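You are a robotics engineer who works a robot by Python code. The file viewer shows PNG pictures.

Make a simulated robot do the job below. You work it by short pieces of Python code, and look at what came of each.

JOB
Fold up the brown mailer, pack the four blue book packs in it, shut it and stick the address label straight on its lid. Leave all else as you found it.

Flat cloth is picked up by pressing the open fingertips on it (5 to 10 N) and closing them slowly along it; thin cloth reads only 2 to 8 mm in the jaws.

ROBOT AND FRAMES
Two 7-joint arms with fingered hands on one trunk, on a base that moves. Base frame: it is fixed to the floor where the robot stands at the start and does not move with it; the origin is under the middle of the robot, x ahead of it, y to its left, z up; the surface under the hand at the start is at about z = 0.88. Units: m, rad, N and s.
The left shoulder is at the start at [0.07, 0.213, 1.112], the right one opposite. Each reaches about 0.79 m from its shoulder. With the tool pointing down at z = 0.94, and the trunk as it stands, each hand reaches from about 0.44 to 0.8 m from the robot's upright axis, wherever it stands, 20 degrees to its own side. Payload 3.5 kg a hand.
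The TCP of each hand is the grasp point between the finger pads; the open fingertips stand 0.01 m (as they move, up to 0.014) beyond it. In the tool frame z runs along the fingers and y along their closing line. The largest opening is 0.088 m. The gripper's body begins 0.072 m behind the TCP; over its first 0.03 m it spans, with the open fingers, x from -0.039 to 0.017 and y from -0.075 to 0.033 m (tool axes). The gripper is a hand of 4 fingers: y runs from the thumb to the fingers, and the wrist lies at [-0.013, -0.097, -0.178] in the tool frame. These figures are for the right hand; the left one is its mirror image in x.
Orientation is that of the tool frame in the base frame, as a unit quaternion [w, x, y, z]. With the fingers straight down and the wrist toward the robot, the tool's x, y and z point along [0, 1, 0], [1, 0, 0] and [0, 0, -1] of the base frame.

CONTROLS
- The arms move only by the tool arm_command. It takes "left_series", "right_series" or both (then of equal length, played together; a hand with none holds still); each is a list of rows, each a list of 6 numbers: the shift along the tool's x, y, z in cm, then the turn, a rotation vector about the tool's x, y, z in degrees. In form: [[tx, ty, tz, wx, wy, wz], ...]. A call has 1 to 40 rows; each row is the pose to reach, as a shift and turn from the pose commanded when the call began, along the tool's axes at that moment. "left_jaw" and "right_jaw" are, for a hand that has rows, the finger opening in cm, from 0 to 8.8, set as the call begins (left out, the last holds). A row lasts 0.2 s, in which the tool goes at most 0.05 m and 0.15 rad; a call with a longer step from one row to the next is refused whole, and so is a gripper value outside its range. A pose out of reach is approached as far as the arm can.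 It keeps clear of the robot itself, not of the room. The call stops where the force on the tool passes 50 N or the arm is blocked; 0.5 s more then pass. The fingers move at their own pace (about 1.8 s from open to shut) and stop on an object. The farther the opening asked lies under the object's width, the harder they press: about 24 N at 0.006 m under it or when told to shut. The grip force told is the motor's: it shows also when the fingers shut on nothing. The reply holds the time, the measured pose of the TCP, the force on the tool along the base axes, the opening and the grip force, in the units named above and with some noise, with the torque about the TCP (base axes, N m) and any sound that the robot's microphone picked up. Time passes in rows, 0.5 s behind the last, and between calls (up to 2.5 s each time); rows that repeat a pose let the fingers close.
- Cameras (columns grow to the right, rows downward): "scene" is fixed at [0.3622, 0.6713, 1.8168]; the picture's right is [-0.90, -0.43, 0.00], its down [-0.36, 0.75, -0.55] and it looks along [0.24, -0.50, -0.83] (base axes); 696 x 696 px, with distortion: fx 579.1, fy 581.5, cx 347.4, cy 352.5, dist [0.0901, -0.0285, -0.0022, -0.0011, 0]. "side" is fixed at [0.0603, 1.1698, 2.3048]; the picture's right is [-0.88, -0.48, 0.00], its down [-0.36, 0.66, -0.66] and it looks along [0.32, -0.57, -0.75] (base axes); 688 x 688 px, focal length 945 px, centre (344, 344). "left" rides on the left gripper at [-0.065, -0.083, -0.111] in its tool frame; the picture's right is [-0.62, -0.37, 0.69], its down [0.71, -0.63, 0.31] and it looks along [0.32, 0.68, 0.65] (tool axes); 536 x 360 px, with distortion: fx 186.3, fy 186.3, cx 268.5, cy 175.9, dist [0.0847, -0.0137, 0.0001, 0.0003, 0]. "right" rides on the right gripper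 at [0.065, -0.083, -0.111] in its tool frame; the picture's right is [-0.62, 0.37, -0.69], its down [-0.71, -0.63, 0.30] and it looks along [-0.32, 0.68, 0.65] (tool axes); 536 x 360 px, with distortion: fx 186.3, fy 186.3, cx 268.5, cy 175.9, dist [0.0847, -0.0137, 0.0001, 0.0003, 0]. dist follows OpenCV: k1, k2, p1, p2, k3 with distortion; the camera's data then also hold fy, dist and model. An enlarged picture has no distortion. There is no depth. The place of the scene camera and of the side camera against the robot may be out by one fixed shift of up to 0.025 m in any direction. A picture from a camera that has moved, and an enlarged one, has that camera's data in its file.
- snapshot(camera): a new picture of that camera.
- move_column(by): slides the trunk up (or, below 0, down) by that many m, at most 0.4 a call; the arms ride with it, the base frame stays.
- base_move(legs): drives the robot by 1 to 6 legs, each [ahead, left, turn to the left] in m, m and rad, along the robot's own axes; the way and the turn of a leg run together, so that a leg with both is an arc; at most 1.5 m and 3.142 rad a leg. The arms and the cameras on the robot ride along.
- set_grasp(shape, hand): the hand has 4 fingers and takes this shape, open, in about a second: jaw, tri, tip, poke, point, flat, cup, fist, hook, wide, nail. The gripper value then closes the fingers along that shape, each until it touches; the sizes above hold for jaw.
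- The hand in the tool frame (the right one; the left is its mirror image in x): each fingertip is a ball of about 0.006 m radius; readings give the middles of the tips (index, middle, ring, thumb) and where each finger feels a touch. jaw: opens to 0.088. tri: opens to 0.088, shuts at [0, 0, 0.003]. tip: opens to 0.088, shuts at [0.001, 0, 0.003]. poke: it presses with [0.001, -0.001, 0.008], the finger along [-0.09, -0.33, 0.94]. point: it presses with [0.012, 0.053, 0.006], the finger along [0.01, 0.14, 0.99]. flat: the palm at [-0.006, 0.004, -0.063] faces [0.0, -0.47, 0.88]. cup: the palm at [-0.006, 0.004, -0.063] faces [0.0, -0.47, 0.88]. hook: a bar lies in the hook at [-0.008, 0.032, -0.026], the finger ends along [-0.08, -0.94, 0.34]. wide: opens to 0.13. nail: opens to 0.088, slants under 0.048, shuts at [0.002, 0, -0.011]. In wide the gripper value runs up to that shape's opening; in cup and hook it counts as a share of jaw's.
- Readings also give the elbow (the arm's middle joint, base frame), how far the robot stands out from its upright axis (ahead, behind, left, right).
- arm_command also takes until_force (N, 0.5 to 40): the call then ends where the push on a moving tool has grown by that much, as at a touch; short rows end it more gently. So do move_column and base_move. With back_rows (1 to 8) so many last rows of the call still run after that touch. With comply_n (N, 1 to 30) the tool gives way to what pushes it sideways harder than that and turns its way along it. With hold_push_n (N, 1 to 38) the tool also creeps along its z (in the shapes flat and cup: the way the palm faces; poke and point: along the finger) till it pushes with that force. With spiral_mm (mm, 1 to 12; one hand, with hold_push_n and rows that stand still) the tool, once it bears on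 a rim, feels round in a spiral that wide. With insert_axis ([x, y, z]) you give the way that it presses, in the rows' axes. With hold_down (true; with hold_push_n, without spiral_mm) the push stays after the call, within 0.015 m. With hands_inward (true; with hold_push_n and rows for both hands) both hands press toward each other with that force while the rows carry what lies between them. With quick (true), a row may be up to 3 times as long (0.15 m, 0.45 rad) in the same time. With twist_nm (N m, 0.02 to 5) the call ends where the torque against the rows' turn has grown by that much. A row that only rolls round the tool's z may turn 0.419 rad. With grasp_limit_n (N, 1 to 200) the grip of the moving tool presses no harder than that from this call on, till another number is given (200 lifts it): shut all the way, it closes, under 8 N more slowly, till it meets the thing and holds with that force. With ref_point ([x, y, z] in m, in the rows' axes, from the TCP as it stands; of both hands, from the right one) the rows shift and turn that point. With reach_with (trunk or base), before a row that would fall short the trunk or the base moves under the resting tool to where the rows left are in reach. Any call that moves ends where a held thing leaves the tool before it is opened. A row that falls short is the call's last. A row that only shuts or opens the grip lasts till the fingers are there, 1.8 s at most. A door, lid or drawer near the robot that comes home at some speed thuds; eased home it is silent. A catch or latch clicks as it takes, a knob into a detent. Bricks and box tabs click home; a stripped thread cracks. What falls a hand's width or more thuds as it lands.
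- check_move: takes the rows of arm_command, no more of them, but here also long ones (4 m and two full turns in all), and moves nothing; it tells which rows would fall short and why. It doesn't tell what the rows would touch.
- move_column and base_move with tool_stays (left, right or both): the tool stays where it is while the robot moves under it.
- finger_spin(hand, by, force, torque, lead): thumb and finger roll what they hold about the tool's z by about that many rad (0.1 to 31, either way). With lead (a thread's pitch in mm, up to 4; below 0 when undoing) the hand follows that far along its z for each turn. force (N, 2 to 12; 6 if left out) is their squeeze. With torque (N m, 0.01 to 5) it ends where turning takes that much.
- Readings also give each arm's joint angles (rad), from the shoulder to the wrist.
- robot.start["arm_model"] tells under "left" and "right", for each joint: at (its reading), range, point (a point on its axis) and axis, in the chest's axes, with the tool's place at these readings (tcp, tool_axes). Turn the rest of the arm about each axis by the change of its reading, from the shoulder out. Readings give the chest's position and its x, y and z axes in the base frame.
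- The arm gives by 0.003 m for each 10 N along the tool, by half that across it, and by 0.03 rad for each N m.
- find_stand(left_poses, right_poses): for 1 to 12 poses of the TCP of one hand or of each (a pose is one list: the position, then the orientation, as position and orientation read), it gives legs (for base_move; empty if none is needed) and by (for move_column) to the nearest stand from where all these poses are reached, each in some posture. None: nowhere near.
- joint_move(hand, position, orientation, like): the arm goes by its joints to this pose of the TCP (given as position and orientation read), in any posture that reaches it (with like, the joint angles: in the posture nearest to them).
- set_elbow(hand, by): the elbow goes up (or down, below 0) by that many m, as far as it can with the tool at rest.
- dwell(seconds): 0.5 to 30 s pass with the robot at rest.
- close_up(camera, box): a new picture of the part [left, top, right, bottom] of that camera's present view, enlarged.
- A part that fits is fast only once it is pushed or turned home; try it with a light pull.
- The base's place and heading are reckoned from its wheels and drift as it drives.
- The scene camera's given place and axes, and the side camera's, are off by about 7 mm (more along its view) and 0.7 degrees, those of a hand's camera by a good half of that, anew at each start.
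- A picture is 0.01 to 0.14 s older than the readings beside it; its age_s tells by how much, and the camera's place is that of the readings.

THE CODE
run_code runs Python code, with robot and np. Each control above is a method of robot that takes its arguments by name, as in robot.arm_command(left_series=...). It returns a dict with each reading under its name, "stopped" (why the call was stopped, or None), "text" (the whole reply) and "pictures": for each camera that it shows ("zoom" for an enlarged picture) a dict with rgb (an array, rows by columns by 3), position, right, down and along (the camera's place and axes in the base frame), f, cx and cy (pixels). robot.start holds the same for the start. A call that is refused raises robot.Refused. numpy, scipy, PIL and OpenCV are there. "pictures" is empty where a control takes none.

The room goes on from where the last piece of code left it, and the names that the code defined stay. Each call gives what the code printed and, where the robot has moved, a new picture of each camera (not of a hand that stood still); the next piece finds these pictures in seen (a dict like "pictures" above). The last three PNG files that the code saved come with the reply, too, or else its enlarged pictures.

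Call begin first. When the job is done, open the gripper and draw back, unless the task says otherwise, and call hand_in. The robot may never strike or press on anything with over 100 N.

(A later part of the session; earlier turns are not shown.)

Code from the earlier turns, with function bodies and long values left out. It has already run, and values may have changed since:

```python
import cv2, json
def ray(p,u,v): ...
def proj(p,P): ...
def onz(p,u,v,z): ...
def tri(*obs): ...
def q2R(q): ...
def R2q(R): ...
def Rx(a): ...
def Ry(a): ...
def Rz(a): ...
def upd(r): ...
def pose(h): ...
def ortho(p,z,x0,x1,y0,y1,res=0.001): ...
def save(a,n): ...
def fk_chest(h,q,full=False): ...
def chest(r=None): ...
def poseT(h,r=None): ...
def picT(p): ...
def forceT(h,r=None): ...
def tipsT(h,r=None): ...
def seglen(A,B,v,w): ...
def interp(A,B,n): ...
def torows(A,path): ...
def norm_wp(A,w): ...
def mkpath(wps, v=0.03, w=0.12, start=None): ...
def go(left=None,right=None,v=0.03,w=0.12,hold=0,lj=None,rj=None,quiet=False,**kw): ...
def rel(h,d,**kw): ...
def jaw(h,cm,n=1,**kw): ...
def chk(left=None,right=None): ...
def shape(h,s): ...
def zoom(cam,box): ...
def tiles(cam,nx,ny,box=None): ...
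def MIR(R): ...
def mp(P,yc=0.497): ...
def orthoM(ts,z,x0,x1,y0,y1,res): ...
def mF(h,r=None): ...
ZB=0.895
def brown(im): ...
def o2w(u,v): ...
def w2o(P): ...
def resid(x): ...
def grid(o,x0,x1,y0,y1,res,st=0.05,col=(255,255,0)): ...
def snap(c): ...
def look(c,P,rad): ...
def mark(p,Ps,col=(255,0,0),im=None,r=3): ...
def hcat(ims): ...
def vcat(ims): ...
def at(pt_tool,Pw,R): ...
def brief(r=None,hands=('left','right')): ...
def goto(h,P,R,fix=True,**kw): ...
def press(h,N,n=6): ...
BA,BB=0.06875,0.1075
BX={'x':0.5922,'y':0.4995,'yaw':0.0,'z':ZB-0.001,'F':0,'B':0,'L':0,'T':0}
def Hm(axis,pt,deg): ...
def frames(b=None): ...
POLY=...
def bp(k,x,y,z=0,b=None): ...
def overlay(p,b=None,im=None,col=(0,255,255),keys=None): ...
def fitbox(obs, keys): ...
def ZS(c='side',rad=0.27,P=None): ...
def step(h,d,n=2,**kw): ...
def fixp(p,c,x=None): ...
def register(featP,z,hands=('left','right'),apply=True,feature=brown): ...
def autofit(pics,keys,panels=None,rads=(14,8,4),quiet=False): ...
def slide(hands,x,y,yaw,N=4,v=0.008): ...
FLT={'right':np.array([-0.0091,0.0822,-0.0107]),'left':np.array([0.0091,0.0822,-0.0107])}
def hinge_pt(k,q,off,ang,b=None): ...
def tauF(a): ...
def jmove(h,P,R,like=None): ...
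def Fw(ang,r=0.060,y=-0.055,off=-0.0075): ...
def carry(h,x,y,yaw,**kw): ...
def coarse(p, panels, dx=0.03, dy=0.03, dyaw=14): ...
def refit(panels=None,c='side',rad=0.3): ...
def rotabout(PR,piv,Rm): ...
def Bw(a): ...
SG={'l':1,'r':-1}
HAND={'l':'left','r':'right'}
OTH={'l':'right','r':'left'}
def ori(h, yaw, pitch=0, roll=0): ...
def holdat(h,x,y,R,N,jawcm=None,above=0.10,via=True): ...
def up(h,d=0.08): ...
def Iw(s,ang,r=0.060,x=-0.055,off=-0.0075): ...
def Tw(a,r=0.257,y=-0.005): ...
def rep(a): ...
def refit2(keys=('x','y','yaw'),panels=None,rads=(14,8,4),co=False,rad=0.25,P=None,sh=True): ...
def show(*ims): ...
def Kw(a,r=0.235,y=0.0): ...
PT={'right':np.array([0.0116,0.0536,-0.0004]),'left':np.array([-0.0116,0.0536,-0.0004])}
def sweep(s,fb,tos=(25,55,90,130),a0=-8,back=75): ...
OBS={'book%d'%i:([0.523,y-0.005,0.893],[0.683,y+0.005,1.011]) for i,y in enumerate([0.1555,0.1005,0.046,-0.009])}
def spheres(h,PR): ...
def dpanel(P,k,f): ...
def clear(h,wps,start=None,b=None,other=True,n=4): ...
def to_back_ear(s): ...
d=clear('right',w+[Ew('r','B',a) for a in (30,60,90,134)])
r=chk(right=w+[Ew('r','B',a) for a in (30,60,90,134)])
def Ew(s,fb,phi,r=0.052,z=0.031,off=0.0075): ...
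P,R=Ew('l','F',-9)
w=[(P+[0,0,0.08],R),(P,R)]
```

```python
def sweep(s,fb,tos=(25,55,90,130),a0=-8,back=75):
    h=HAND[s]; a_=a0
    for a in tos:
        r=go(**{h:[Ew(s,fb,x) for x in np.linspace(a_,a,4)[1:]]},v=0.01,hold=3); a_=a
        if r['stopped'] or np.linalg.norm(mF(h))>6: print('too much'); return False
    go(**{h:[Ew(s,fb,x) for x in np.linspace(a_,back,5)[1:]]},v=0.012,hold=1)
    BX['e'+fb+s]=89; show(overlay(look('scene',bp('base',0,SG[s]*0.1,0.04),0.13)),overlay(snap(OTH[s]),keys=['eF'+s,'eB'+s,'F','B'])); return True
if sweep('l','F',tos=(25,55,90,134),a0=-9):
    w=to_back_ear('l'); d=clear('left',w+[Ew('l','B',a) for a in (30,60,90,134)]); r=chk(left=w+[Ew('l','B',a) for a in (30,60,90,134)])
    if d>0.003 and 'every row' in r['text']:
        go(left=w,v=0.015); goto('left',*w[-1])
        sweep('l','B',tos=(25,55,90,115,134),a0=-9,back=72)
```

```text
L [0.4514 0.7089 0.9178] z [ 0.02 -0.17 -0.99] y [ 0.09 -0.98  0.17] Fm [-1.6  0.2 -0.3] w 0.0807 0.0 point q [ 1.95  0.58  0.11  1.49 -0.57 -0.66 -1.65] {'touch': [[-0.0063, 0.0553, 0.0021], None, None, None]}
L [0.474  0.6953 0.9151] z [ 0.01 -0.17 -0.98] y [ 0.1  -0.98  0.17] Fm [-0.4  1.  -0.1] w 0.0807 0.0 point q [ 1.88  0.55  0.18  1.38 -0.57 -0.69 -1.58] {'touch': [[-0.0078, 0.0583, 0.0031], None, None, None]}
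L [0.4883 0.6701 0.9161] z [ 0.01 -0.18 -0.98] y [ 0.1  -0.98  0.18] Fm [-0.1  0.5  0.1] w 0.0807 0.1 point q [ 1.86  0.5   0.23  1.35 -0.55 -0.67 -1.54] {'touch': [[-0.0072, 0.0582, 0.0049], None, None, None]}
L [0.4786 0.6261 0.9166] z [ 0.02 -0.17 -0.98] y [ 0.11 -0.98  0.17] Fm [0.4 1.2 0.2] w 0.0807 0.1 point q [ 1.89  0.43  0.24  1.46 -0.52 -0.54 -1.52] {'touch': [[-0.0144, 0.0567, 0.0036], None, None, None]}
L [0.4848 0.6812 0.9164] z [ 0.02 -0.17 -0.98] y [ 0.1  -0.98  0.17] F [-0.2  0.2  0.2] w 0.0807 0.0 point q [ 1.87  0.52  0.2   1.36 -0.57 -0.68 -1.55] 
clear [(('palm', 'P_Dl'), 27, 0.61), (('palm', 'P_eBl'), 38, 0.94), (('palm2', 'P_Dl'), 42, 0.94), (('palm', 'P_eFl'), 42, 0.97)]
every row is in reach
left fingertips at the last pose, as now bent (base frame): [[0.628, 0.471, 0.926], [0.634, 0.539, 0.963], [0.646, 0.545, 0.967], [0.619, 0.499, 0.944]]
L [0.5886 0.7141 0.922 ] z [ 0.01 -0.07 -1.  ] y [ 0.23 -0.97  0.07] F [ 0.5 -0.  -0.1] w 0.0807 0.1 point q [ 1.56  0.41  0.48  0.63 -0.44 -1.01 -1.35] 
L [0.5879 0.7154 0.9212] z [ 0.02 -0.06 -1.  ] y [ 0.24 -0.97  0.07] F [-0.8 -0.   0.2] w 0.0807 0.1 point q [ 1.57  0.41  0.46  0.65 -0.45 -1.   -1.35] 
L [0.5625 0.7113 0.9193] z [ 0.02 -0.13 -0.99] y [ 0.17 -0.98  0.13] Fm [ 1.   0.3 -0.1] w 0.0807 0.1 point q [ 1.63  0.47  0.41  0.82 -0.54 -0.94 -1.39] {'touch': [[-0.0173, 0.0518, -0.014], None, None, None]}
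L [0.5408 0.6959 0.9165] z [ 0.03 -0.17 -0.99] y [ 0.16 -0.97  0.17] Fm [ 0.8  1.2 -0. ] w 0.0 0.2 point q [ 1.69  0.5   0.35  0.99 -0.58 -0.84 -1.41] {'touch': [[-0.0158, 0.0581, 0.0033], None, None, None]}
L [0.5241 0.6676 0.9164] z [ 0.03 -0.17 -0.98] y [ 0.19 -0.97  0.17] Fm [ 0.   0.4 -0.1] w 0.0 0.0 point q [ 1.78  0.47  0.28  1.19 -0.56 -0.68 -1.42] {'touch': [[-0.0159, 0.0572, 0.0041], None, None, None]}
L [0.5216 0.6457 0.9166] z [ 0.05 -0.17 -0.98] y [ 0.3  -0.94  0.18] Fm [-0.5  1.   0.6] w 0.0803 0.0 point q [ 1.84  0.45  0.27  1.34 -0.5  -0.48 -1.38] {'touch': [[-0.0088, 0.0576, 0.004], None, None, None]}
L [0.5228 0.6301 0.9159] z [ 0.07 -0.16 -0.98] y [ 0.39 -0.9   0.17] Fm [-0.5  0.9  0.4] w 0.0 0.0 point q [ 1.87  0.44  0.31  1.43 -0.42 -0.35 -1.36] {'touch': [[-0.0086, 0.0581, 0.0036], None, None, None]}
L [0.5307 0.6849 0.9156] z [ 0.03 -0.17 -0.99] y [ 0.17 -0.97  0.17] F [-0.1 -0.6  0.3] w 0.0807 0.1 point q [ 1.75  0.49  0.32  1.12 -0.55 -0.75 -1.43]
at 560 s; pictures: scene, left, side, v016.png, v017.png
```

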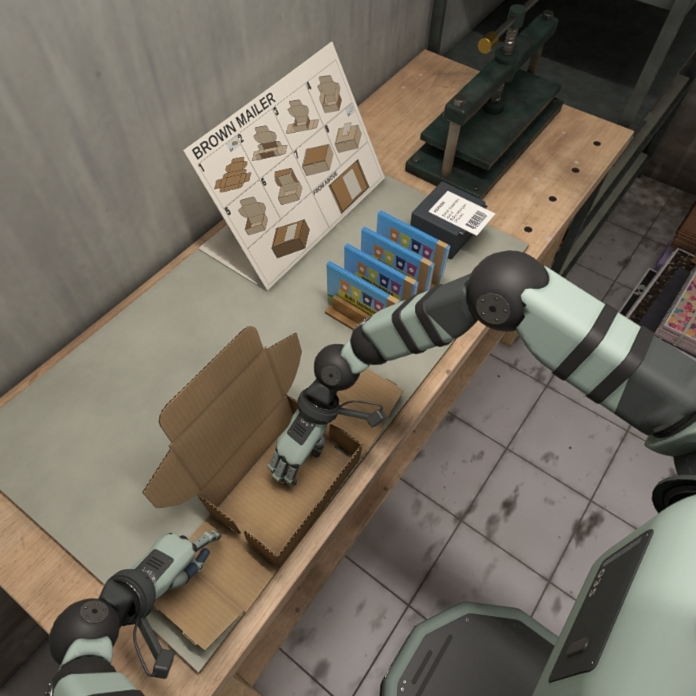

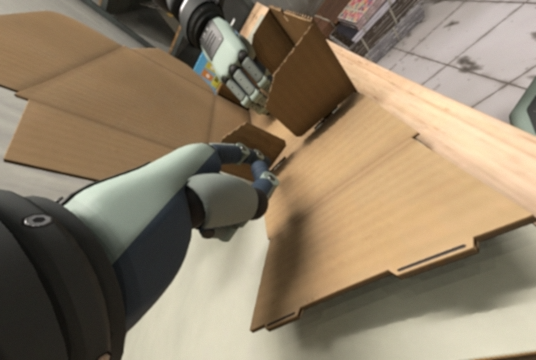

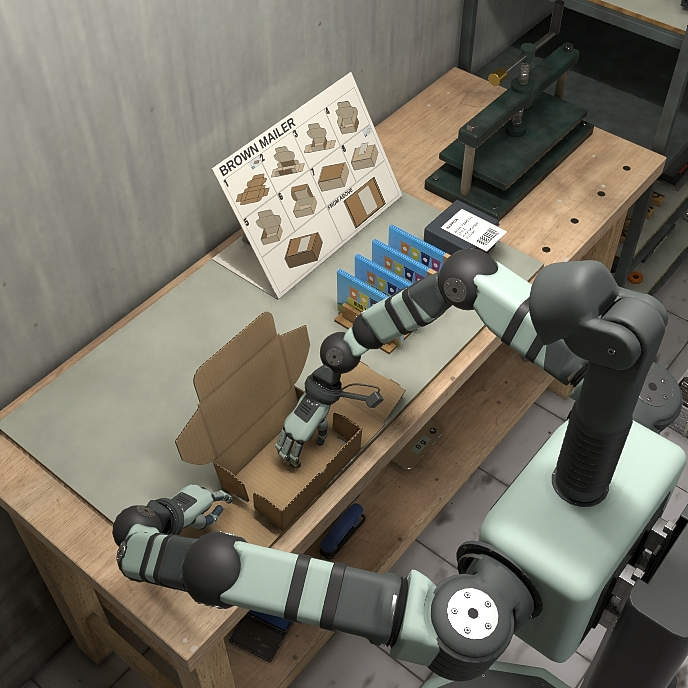

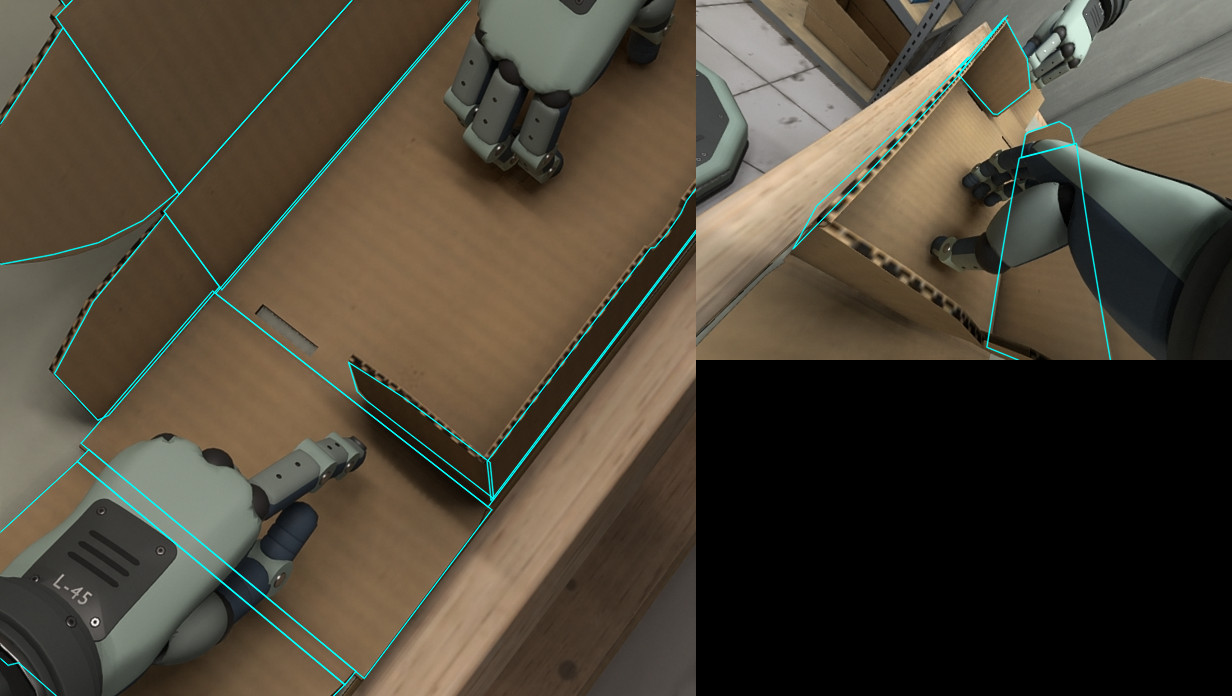

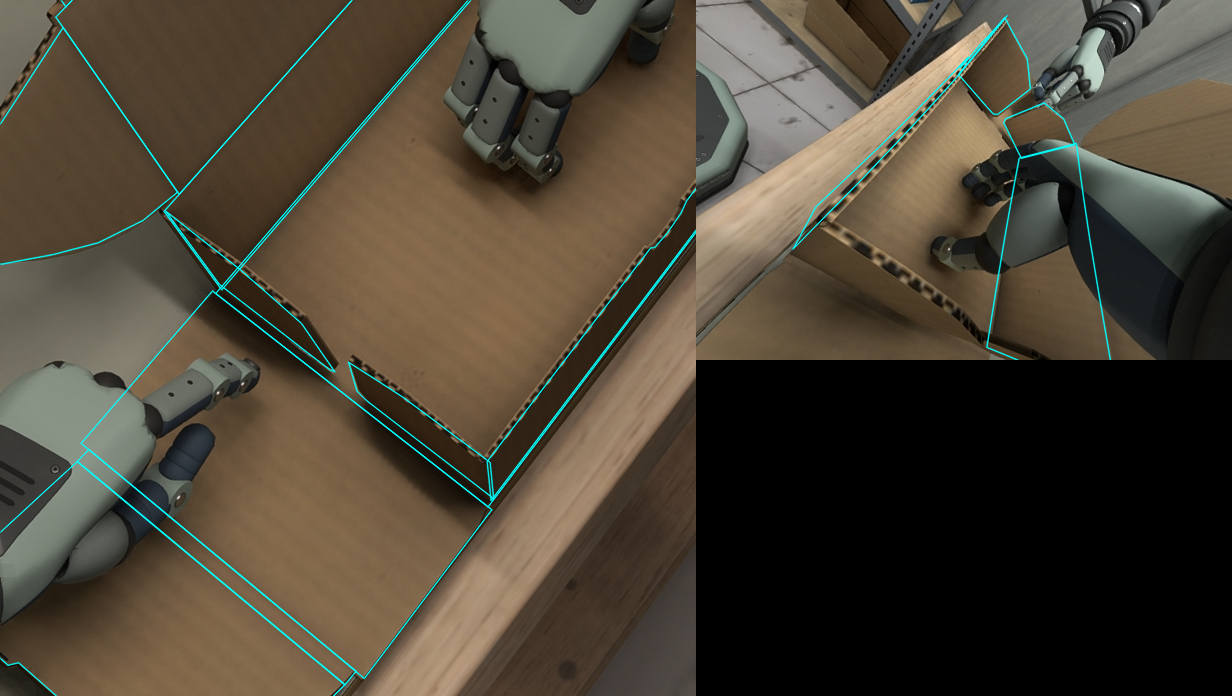

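```python
BX.update(eFl=91,eBl=91,B=81)
P,R=poseT('left'); go(left=[(P+[-0.02,0.015,0.02],R),(P+[-0.04,0.05,0.08],R)],quiet=True)
shape('left','flat')
def Bl(s,y,z,slope=18,x=0.0,yaw=78):
    h=HAND[s]; return at(FLT[h],bp('base',x,SG[s]*y,z),ori(h,yaw,28-slope))
def Sarc(s,S,r=0.060,off=0.009,**kw):
    a=np.radians(S); return Bl(s,BB+r*np.cos(a)+off*np.sin(a),r*np.sin(a)-off*np.cos(a),**kw)
w=[Bl('l',0.27,0.07),Bl('l',0.268,0.009),Bl('l',0.222,0.009)]
w2=[Bl('l',0.214,0.030),Bl('l',0.19,0.040),Sarc('l',48)]
clear('left',w+w2); r=chk(left=w+w2+[Sarc('l',70),Sarc('l',91)])
if 'every row' in r['text']:
    go(left=w[:1]); goto('left',*Bl('l',0.268,0.014),v=0.015); go(left=w[1:],v=0.008,hold=2)
    print(tipsT('left')-[BX['x'],BX['y'],ZB])
    show(overlay(look('scene',bp('base',0,0.18,0.03),0.12)),snap('left')['rgb'])
```

```text
L [0.4896 0.7342 0.9965] z [ 0.03 -0.17 -0.98] y [ 0.18 -0.97  0.17] F [0.5 1.  0.2] w 0.0807 0.0 flat q [ 2.1   0.62  0.11  1.41 -0.56 -0.8  -1.47] 
clear [(('palm', 'P_R2l'), 39, 0.94), (('palm2', 'P_R2l'), 46, 0.97), (('palm', 'board'), 50, 0.69), (('palm', 'table'), 54, 0.54)]
every row is in reach
left fingertips at the last pose, as now bent (base frame): [[0.587, 0.519, 0.96], [0.606, 0.513, 0.954], [0.624, 0.521, 0.957], [0.561, 0.552, 0.975]]
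L [0.4721 0.8458 0.9376] z [ 0.04 -0.17 -0.98] y [ 0.22 -0.96  0.18] F [-0.2  0.6 -0.4] w 0.0807 0.1 flat q [ 1.87  0.82  0.14  1.12 -0.67 -0.98 -1.54] 
L [0.4731 0.845  0.8841] z [ 0.04 -0.17 -0.98] y [ 0.22 -0.96  0.17] F [-0.   0.1  0. ] w 0.0807 0.0 flat q [ 1.63  0.81  0.29  0.97 -0.68 -0.97 -1.57] 
L [0.4711 0.7998 0.8763] z [ 0.04 -0.17 -0.98] y [ 0.22 -0.96  0.17] Fm [ 0.2  0.3 -0.1] w 0.0807 0.0 flat q [ 1.7   0.73  0.2   1.13 -0.67 -0.81 -1.57] 
[[-0.0252  0.222   0.0156]
 [-0.0048  0.2178  0.011 ]
 [ 0.0114  0.2284  0.016 ]
 [-0.0571  0.2502  0.0268]]
at 568 s; pictures: scene, left, side, v018.png
```

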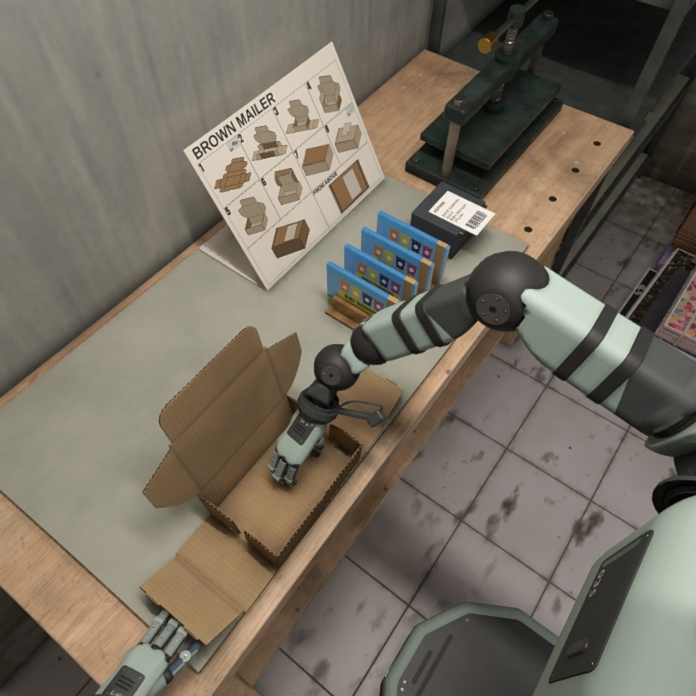

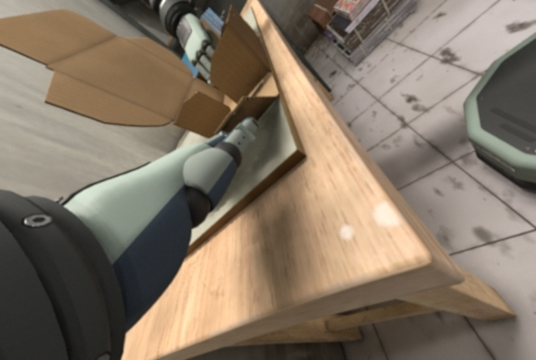

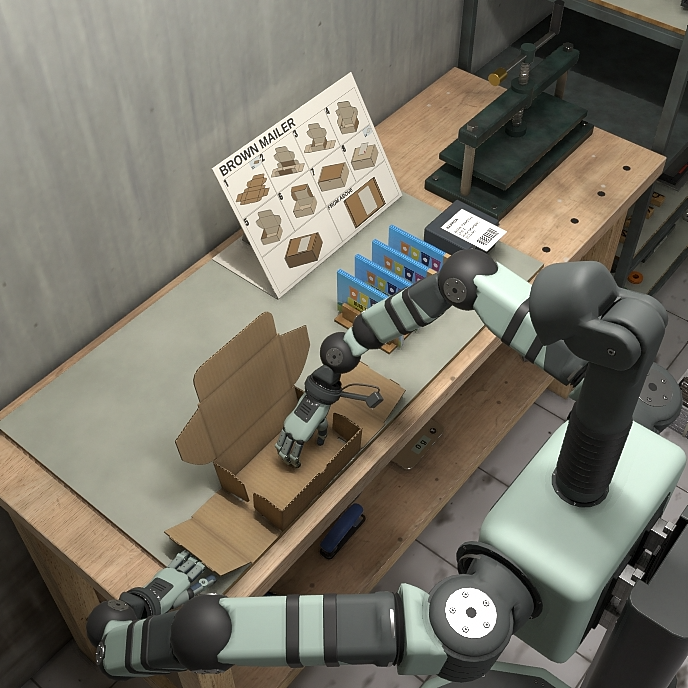

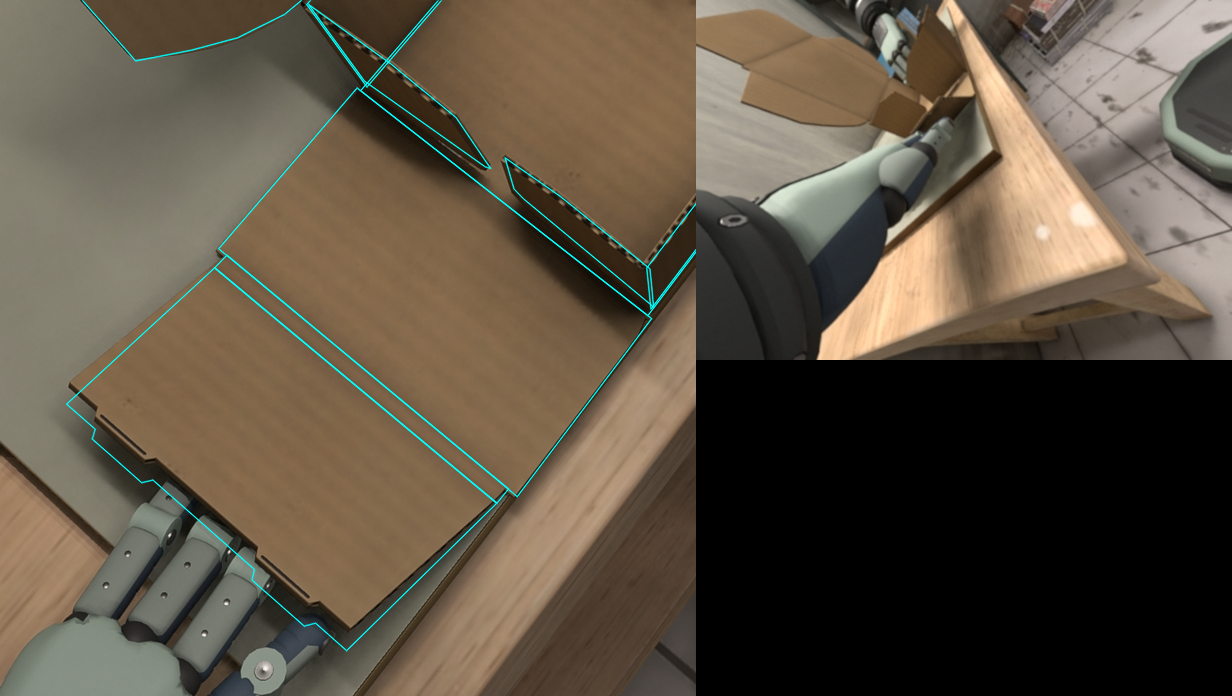

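```python
for wp in [Bl('l',0.214,0.030),Bl('l',0.195,0.040),Bl('l',0.175,0.044),Sarc('l',50)]:
    r=go(left=[wp],v=0.005,hold=2)
    if r['stopped'] or np.linalg.norm(mF('left'))>7: break
BX.update(Sl=50,R1l=14,R2l=16)
print(forceT('right'))
show(overlay(look('scene',bp('base',0,0.12,0.05),0.13)),vcat([overlay(snap('left'),keys=['Sl','R2l']),overlay(snap('right'),keys=['Sl','R2l'])]))
```

```text
L [0.4768 0.7901 0.9002] z [ 0.04 -0.17 -0.99] y [ 0.22 -0.96  0.17] Fm [-0.2  0.5 -0.6] w 0.0001 0.0 flat q [ 1.8   0.71  0.15  1.21 -0.65 -0.79 -1.56] {'touch': [None, [0.0051, 0.0927, -0.0122], None, None]}
L [0.4734 0.7725 0.9089] z [ 0.03 -0.18 -0.98] y [ 0.22 -0.96  0.18] Fm [0.5 2.9 0.3] w 0.0001 0.2 flat q [ 1.86  0.7   0.15  1.3  -0.6  -0.75 -1.58] {'touch': [None, [0.0054, 0.0965, -0.0177], None, None]}
L [0.4734 0.7518 0.9126] z [ 0.04 -0.17 -0.98] y [ 0.22 -0.96  0.18] Fm [0.5 3.5 1.3] w 0.0001 0.1 flat q [ 1.89  0.67  0.14  1.36 -0.58 -0.69 -1.58] {'touch': [None, [0.0057, 0.0955, -0.0147], None, None]}
L [0.4749 0.7304 0.9098] z [ 0.04 -0.17 -0.98] y [ 0.22 -0.96  0.18] Fm [-0.3  1.6  1.5] w 0.0001 0.0 flat q [ 1.89  0.63  0.15  1.4  -0.57 -0.64 -1.57] {'touch': [None, [0.0078, 0.0909, -0.0128], None, None]}
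[-1.6898 -0.2115 19.3   ]
at 576 s; pictures: scene, left, side, v019.png
```

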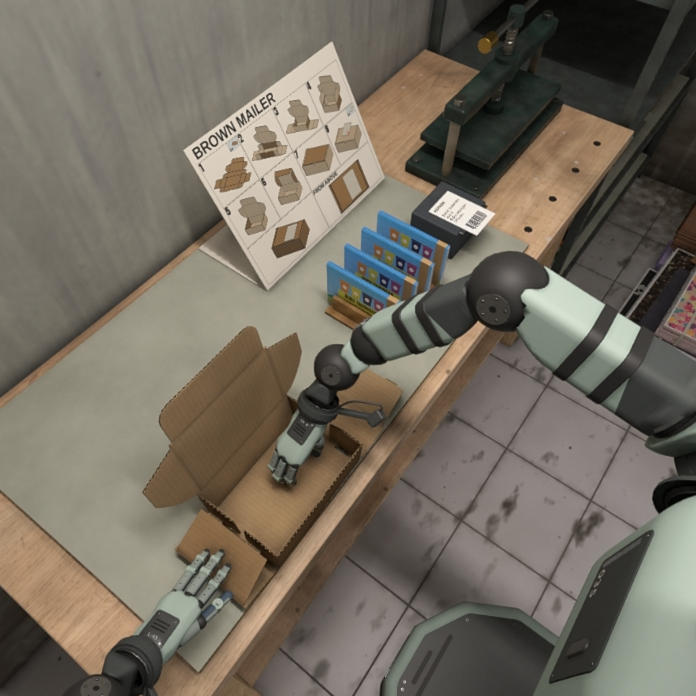

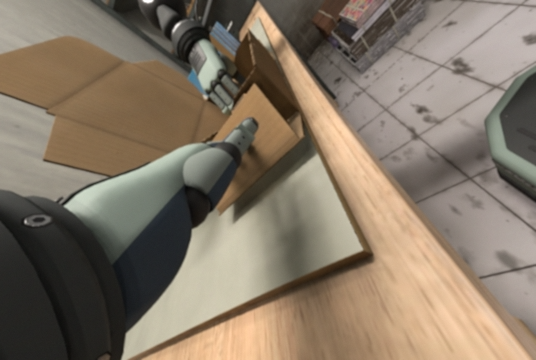

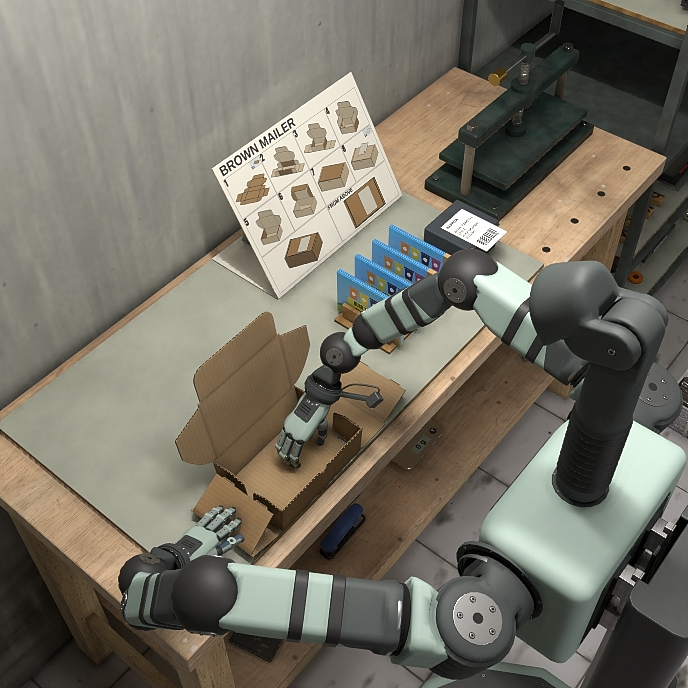

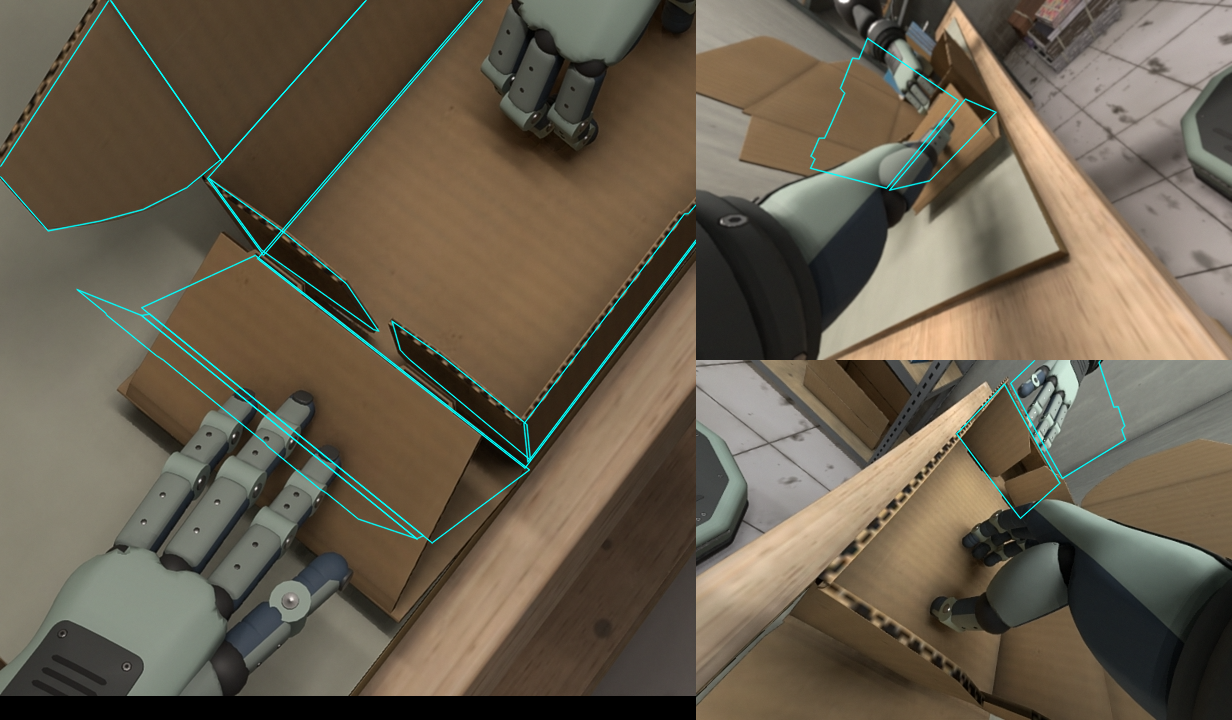

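```python
go(left=[Bl('l',0.175,0.055),Bl('l',0.20,0.058),Bl('l',0.235,0.07),Bl('l',0.26,0.10)],v=0.01,hold=2)
BX.update(Sl=0,R1l=45,R2l=45)
pa=look('scene',bp('base',0,0.16,0.04),0.12); pb=look('left',bp('base',0,0.18,0.04),0.08)
show(overlay(pa),cv2.resize(overlay(pb,keys=['Sl','R1l','R2l']),None,fx=1.8,fy=1.8))
```

```text
L [0.4725 0.8341 0.9707] z [ 0.04 -0.16 -0.99] y [ 0.22 -0.96  0.16] Fm [-0.2 -0.   0.2] w 0.0001 0.0 flat q [ 2.02  0.79  0.07  1.23 -0.62 -0.96 -1.54]
at 579 s; pictures: scene, left, side, v020.png
```

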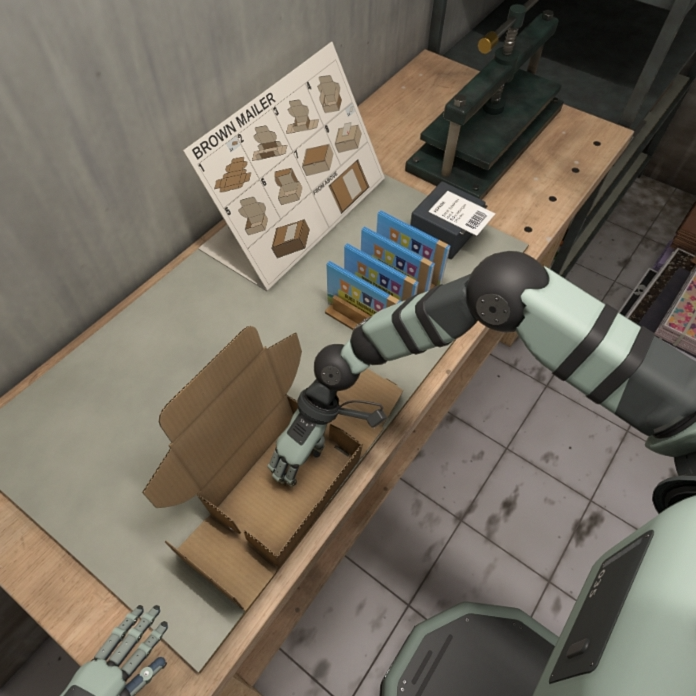

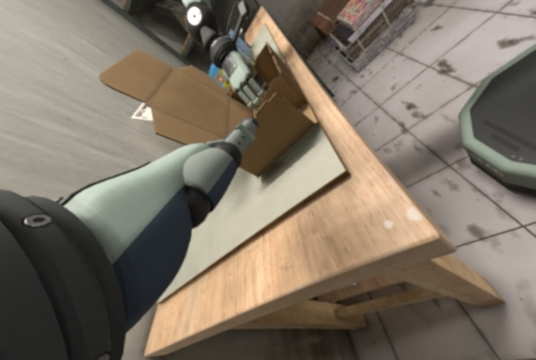

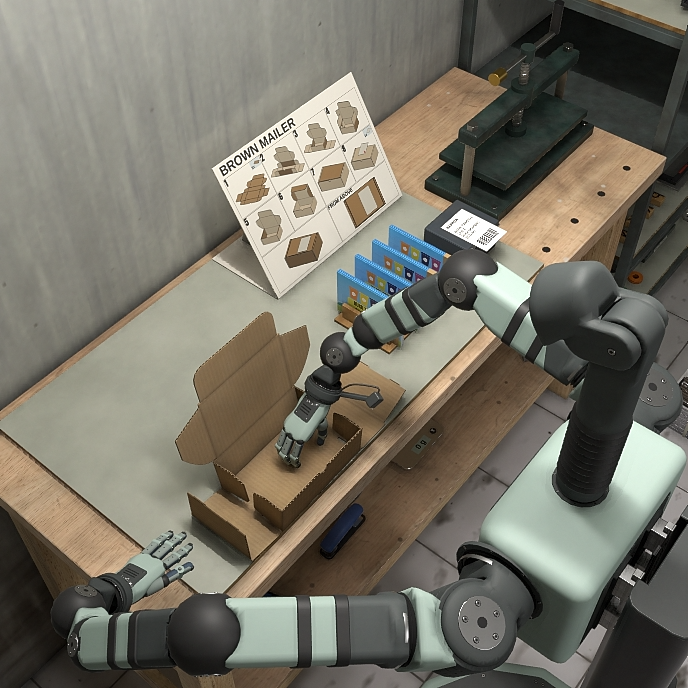

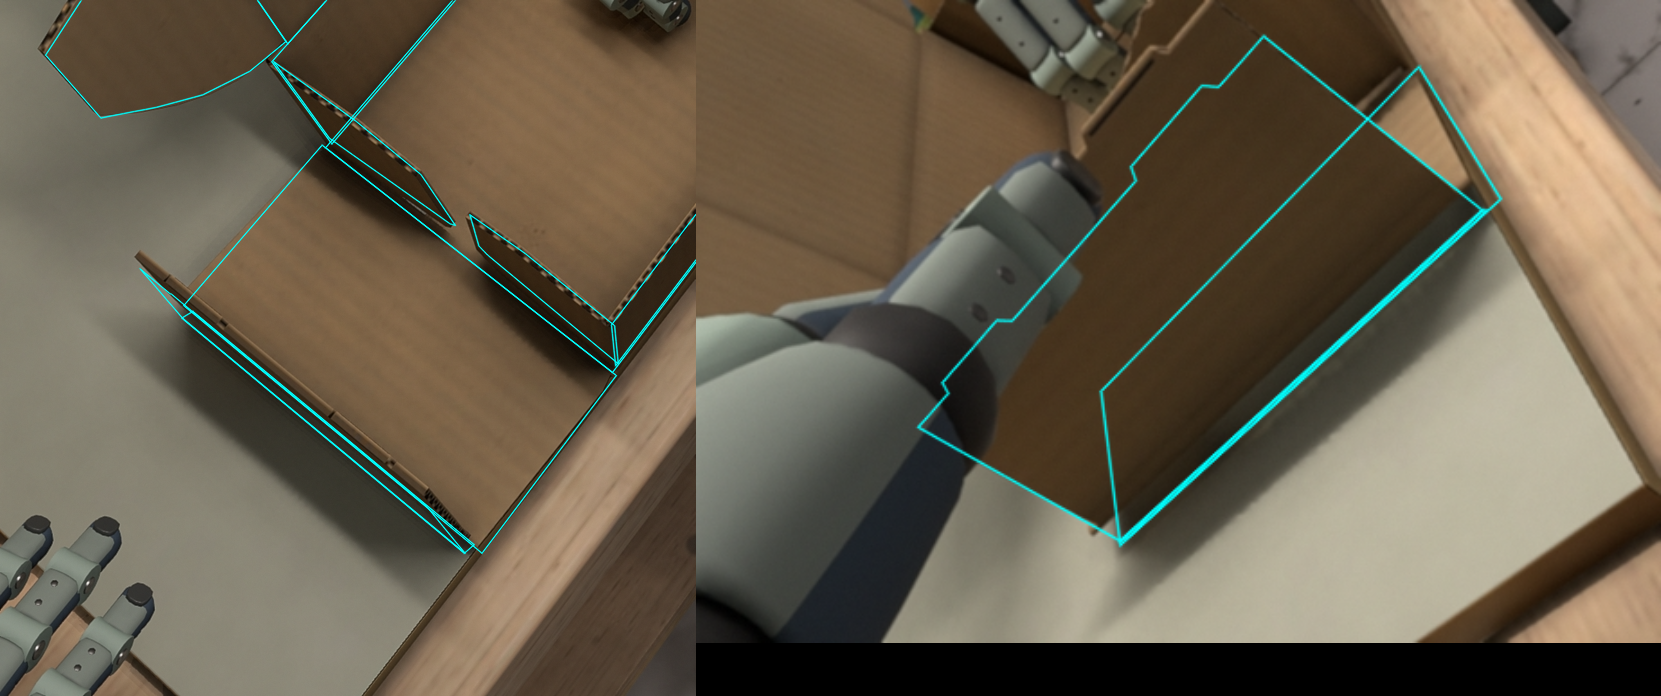

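```python
BX.update(Sl=7,R1l=42,R2l=42)
go(left=[([0.49,0.74,1.08],ori('left',88,0))],quiet=True)
shape('left','jaw')
pa=look('scene',bp('base',0,0.16,0.04),0.12); pb=snap('left')
def Gp(s,S,A,d=0.048,x=-0.008,pitch=None):
    h=HAND[s]; b=dict(BX); b['S'+s]=S; b['R1'+s]=b['R2'+s]=(A-S)/2
    return (bp('R2'+s,x,SG[s]*(0.1855+d),0,b),ori(h,88,-(A-90)*0.6 if pitch is None else pitch))
show(overlay(pa),cv2.resize(overlay(pb,keys=['Sl','R1l','R2l']),None,fx=1.8,fy=1.8))
chk(left=[Gp('l',7,91),Gp('l',50,110),Gp('l',91,125)]); clear('left',[Gp('l',7,91),Gp('l',50,110),Gp('l',91,125)])
```

```text
L [0.4904 0.7414 1.0789] z [-0. -0. -1.] y [ 0.05 -1.    0.  ] F [-0.2  0.2  0.3] w 0.0823 0.0 jaw q [ 2.33  0.48  0.03  1.39 -0.53 -1.   -1.41] 
every row is in reach
left fingertips at the last pose, as now bent (base frame): [[0.58, 0.434, 0.991], [0.593, 0.429, 0.989], [0.607, 0.424, 0.992], [0.587, 0.522, 1.024]]
clear [(('palm', 'P_R2l'), 37, 0.46), (('palm2', 'P_R2l'), 50, 0.46), (('flange', 'P_T'), 60, 0.96), (('palm', 'P_Dl'), 61, 0.5)]
at 581 s; pictures: scene, left, side, v021.png
```

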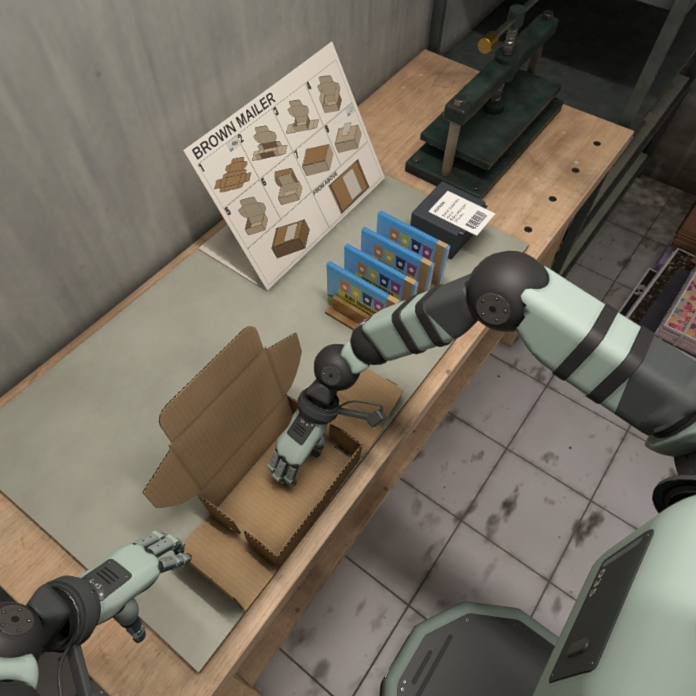

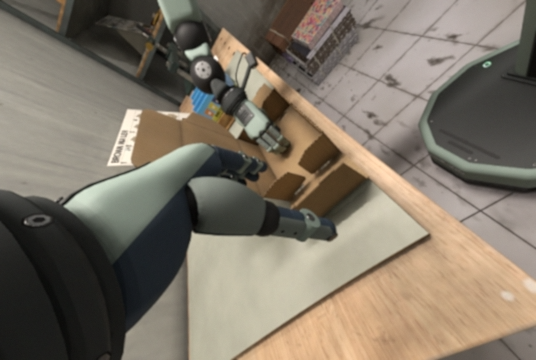

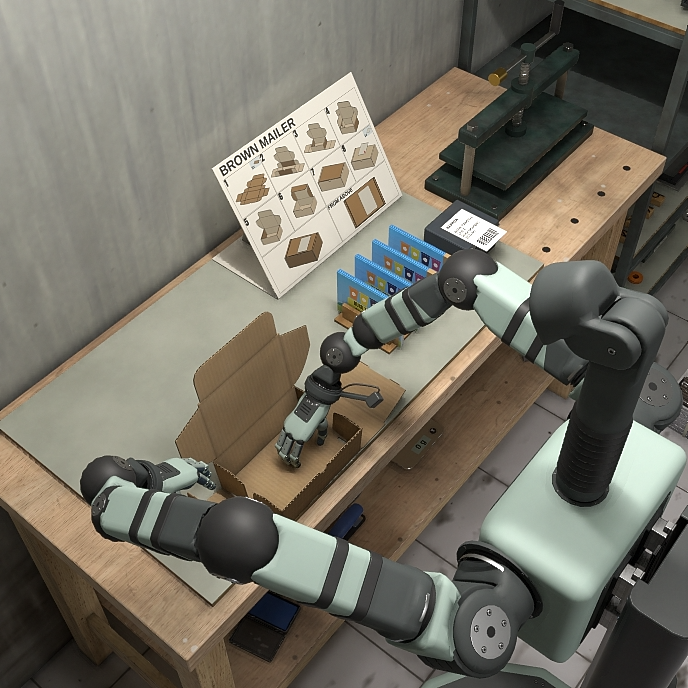

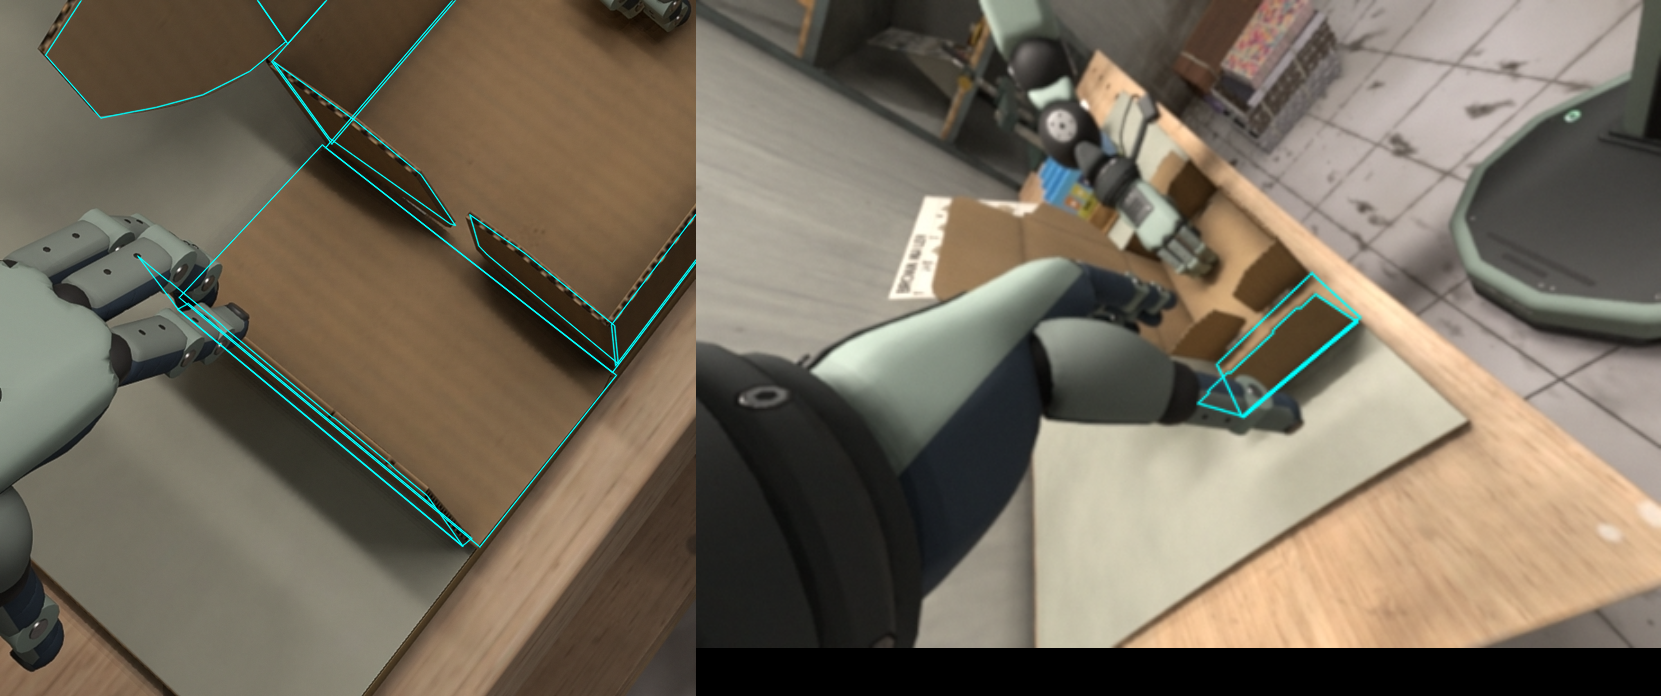

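```python
print(POLY); print(OBS)
p=ZS('side',0.25); q=ZS('scene',0.25)
show(overlay(p),overlay(q))
```

```text
{'base': [(-0.06875, -0.1075), (-0.06875, 0.1075), (0.06875, 0.1075), (0.06875, -0.1075)], 'F': [(-0.06875, -0.105), (-0.13974999999999999, -0.105), (-0.13974999999999999, -0.011), (-0.13174999999999998, -0.008), (-0.12874999999999998, 0), (-0.13174999999999998, 0.008), (-0.13974999999999999, 0.011), (-0.13974999999999999, 0.105), (-0.06875, 0.105)], 'B': [(0.06875, -0.105), (0.13974999999999999, -0.105), (0.13974999999999999, 0.105), (0.06875, 0.105)], 'L': [(0.13974999999999999, -0.097), (0.27475, -0.097), (0.27475, 0.097), (0.13974999999999999, 0.097)], 'T': [(0.27475, -0.0925), (0.31875, -0.0925), (0.33275, -0.087), (0.33875, -0.073), (0.33875, 0.073), (0.33275, 0.087), (0.31875, 0.0925), (0.27475, 0.0925)], 'eFl': [(-0.07175000000000001, 0.105), (-0.07175000000000001, 0.166), (-0.07575000000000001, 0.17), (-0.12175, 0.17), (-0.13475, 0.144), (-0.13775, 0.105)], 'eBl': [(0.07175000000000001, 0.105), (0.07175000000000001, 0.166), (0.07575000000000001, 0.17), (0.12175, 0.17), (0.13475, 0.144), (0.13775, 0.105)], 'Sl': [(-0.0705, 0.1075), (-0.0705, 0.1795), (0.0705, 0.1795), (0.0705, 0.1075)], 'R1l': [(-0.0665, 0.1795), (-0.0665, 0.1855), (0.0665, 0.1855), (0.0665, 0.1795)], 'R2l': [(-0.0665, 0.1855), (-0.0635, 0.255), (-0.05, 0.255), (-0.048, 0.258), (-0.025, 0.258), (-0.023, 0.255), (0.023, 0.255), (0.025, 0.258), (0.048, 0.258), (0.05, 0.255), (0.0635, 0.255), (0.0665, 0.1855)], 'Dl': [(0.14175, 0.097), (0.14675, 0.113), (0.15974999999999998, 0.13), (0.17675, 0.144), (0.19774999999999998, 0.159), (0.24574999999999997, 0.159), (0.26775, 0.097)], 'eFr': [(-0.07175000000000001, -0.105), (-0.07175000000000001, -0.166), (-0.07575000000000001, -0.17), (-0.12175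, -0.17), (-0.13475, -0.144), (-0.13775, -0.105)], 'eBr': [(0.07175000000000001, -0.105), (0.07175000000000001, -0.166), (0.07575000000000001, -0.17), (0.12175, -0.17), (0.13475, -0.144), (0.13775, -0.105)], 'Sr': [(-0.0705, -0.1075), (-0.0705, -0.1795), (0.0705, -0.1795), (0.0705, -0.1075)], 'R1r': [(-0.0665, -0.1795), (-0.0665, -0.1855), (0.0665, -0.1855), (0.0665, -0.1795)], 'R2r': [(-0.0665, -0.1855), (-0.0635, -0.255), (-0.05, -0.255), (-0.048, -0.258), (-0.025, -0.258), (-0.023, -0.255), (0.023, -0.255), (0.025, -0.258), (0.048, -0.258), (0.05, -0.255), (0.0635, -0.255), (0.0665, -0.1855)], 'Dr': [(0.14175, -0.097), (0.14675, -0.113), (0.15974999999999998, -0.13), (0.17675, -0.144), (0.19774999999999998, -0.159), (0.24574999999999997, -0.159), (0.26775, -0.097)]}
{'book0': ([0.523, 0.1505, 0.893], [0.683, 0.1605, 1.011]), 'book1': ([0.523, 0.0955, 0.893], [0.683, 0.10550000000000001, 1.011]), 'book2': ([0.523, 0.041, 0.893], [0.683, 0.051, 1.011]), 'book3': ([0.523, -0.013999999999999999, 0.893], [0.683, -0.003999999999999999, 1.011]), 'rack': ([0.53, -0.04, 0.893], [0.675, 0.183, 0.93]), 'board': ([0.431, -0.3, 0.88], [1.0, 0.775, 0.893]), 'table': ([0.4, -0.9, 0.82], [1.05, 0.87, 0.882]), 'printer': ([0.5, -0.19, 0.893], [0.63, -0.07, 0.985])}
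at 581 s; pictures: v022.png
```

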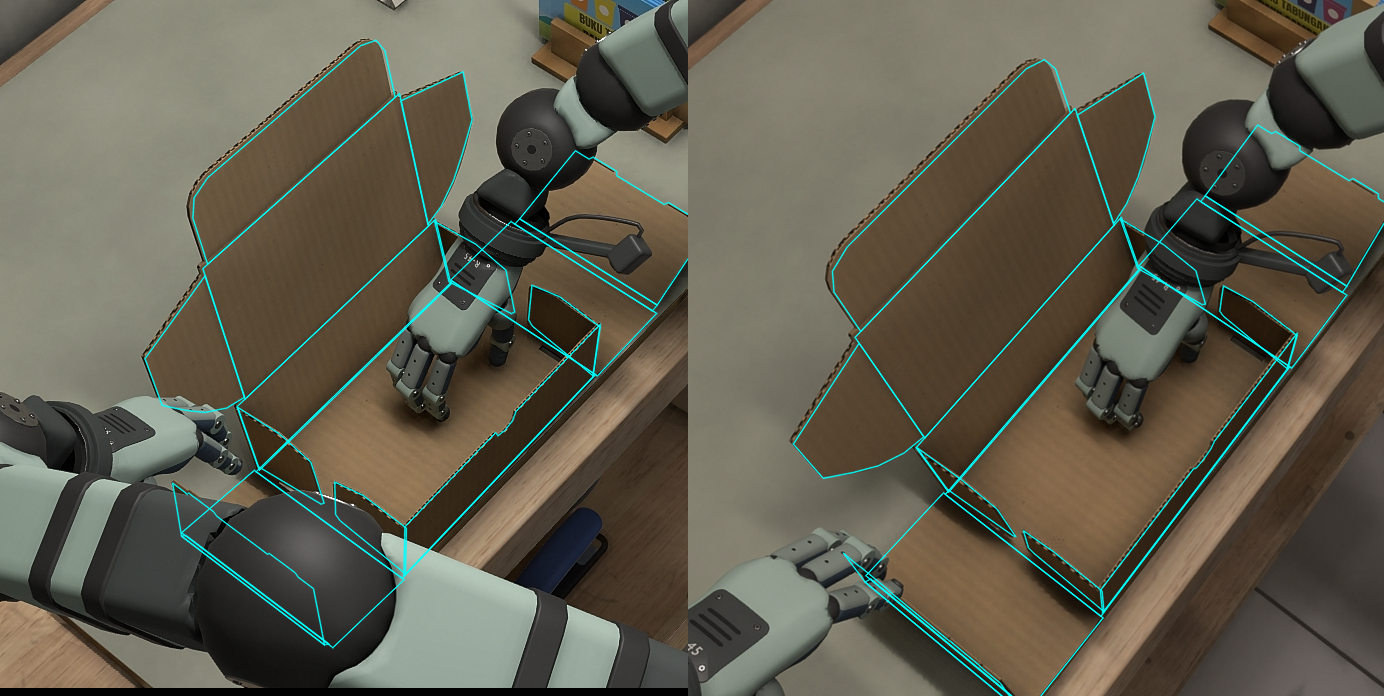

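```python
P,R=Gp('l',7,91); print(P)
go(left=[(P+[0,0,0.05],R)],lj=3.0,hold=3)
p=snap('left'); q=look('scene',P,0.12)
show(overlay(p,keys=['R2l','Sl']),overlay(q,keys=['R2l','Sl']))
```

```text
[0.4925 0.6835 0.9553]
L [0.4935 0.6844 1.0069] z [ 0.    0.01 -1.  ] y [ 0.05 -1.   -0.01] Fm [-0.2 -0.  -0.1] w 0.0297 0.1 jaw q [ 2.17  0.38  0.09  1.46 -0.48 -0.78 -1.45]
at 584 s; pictures: scene, left, side, v023.png
```

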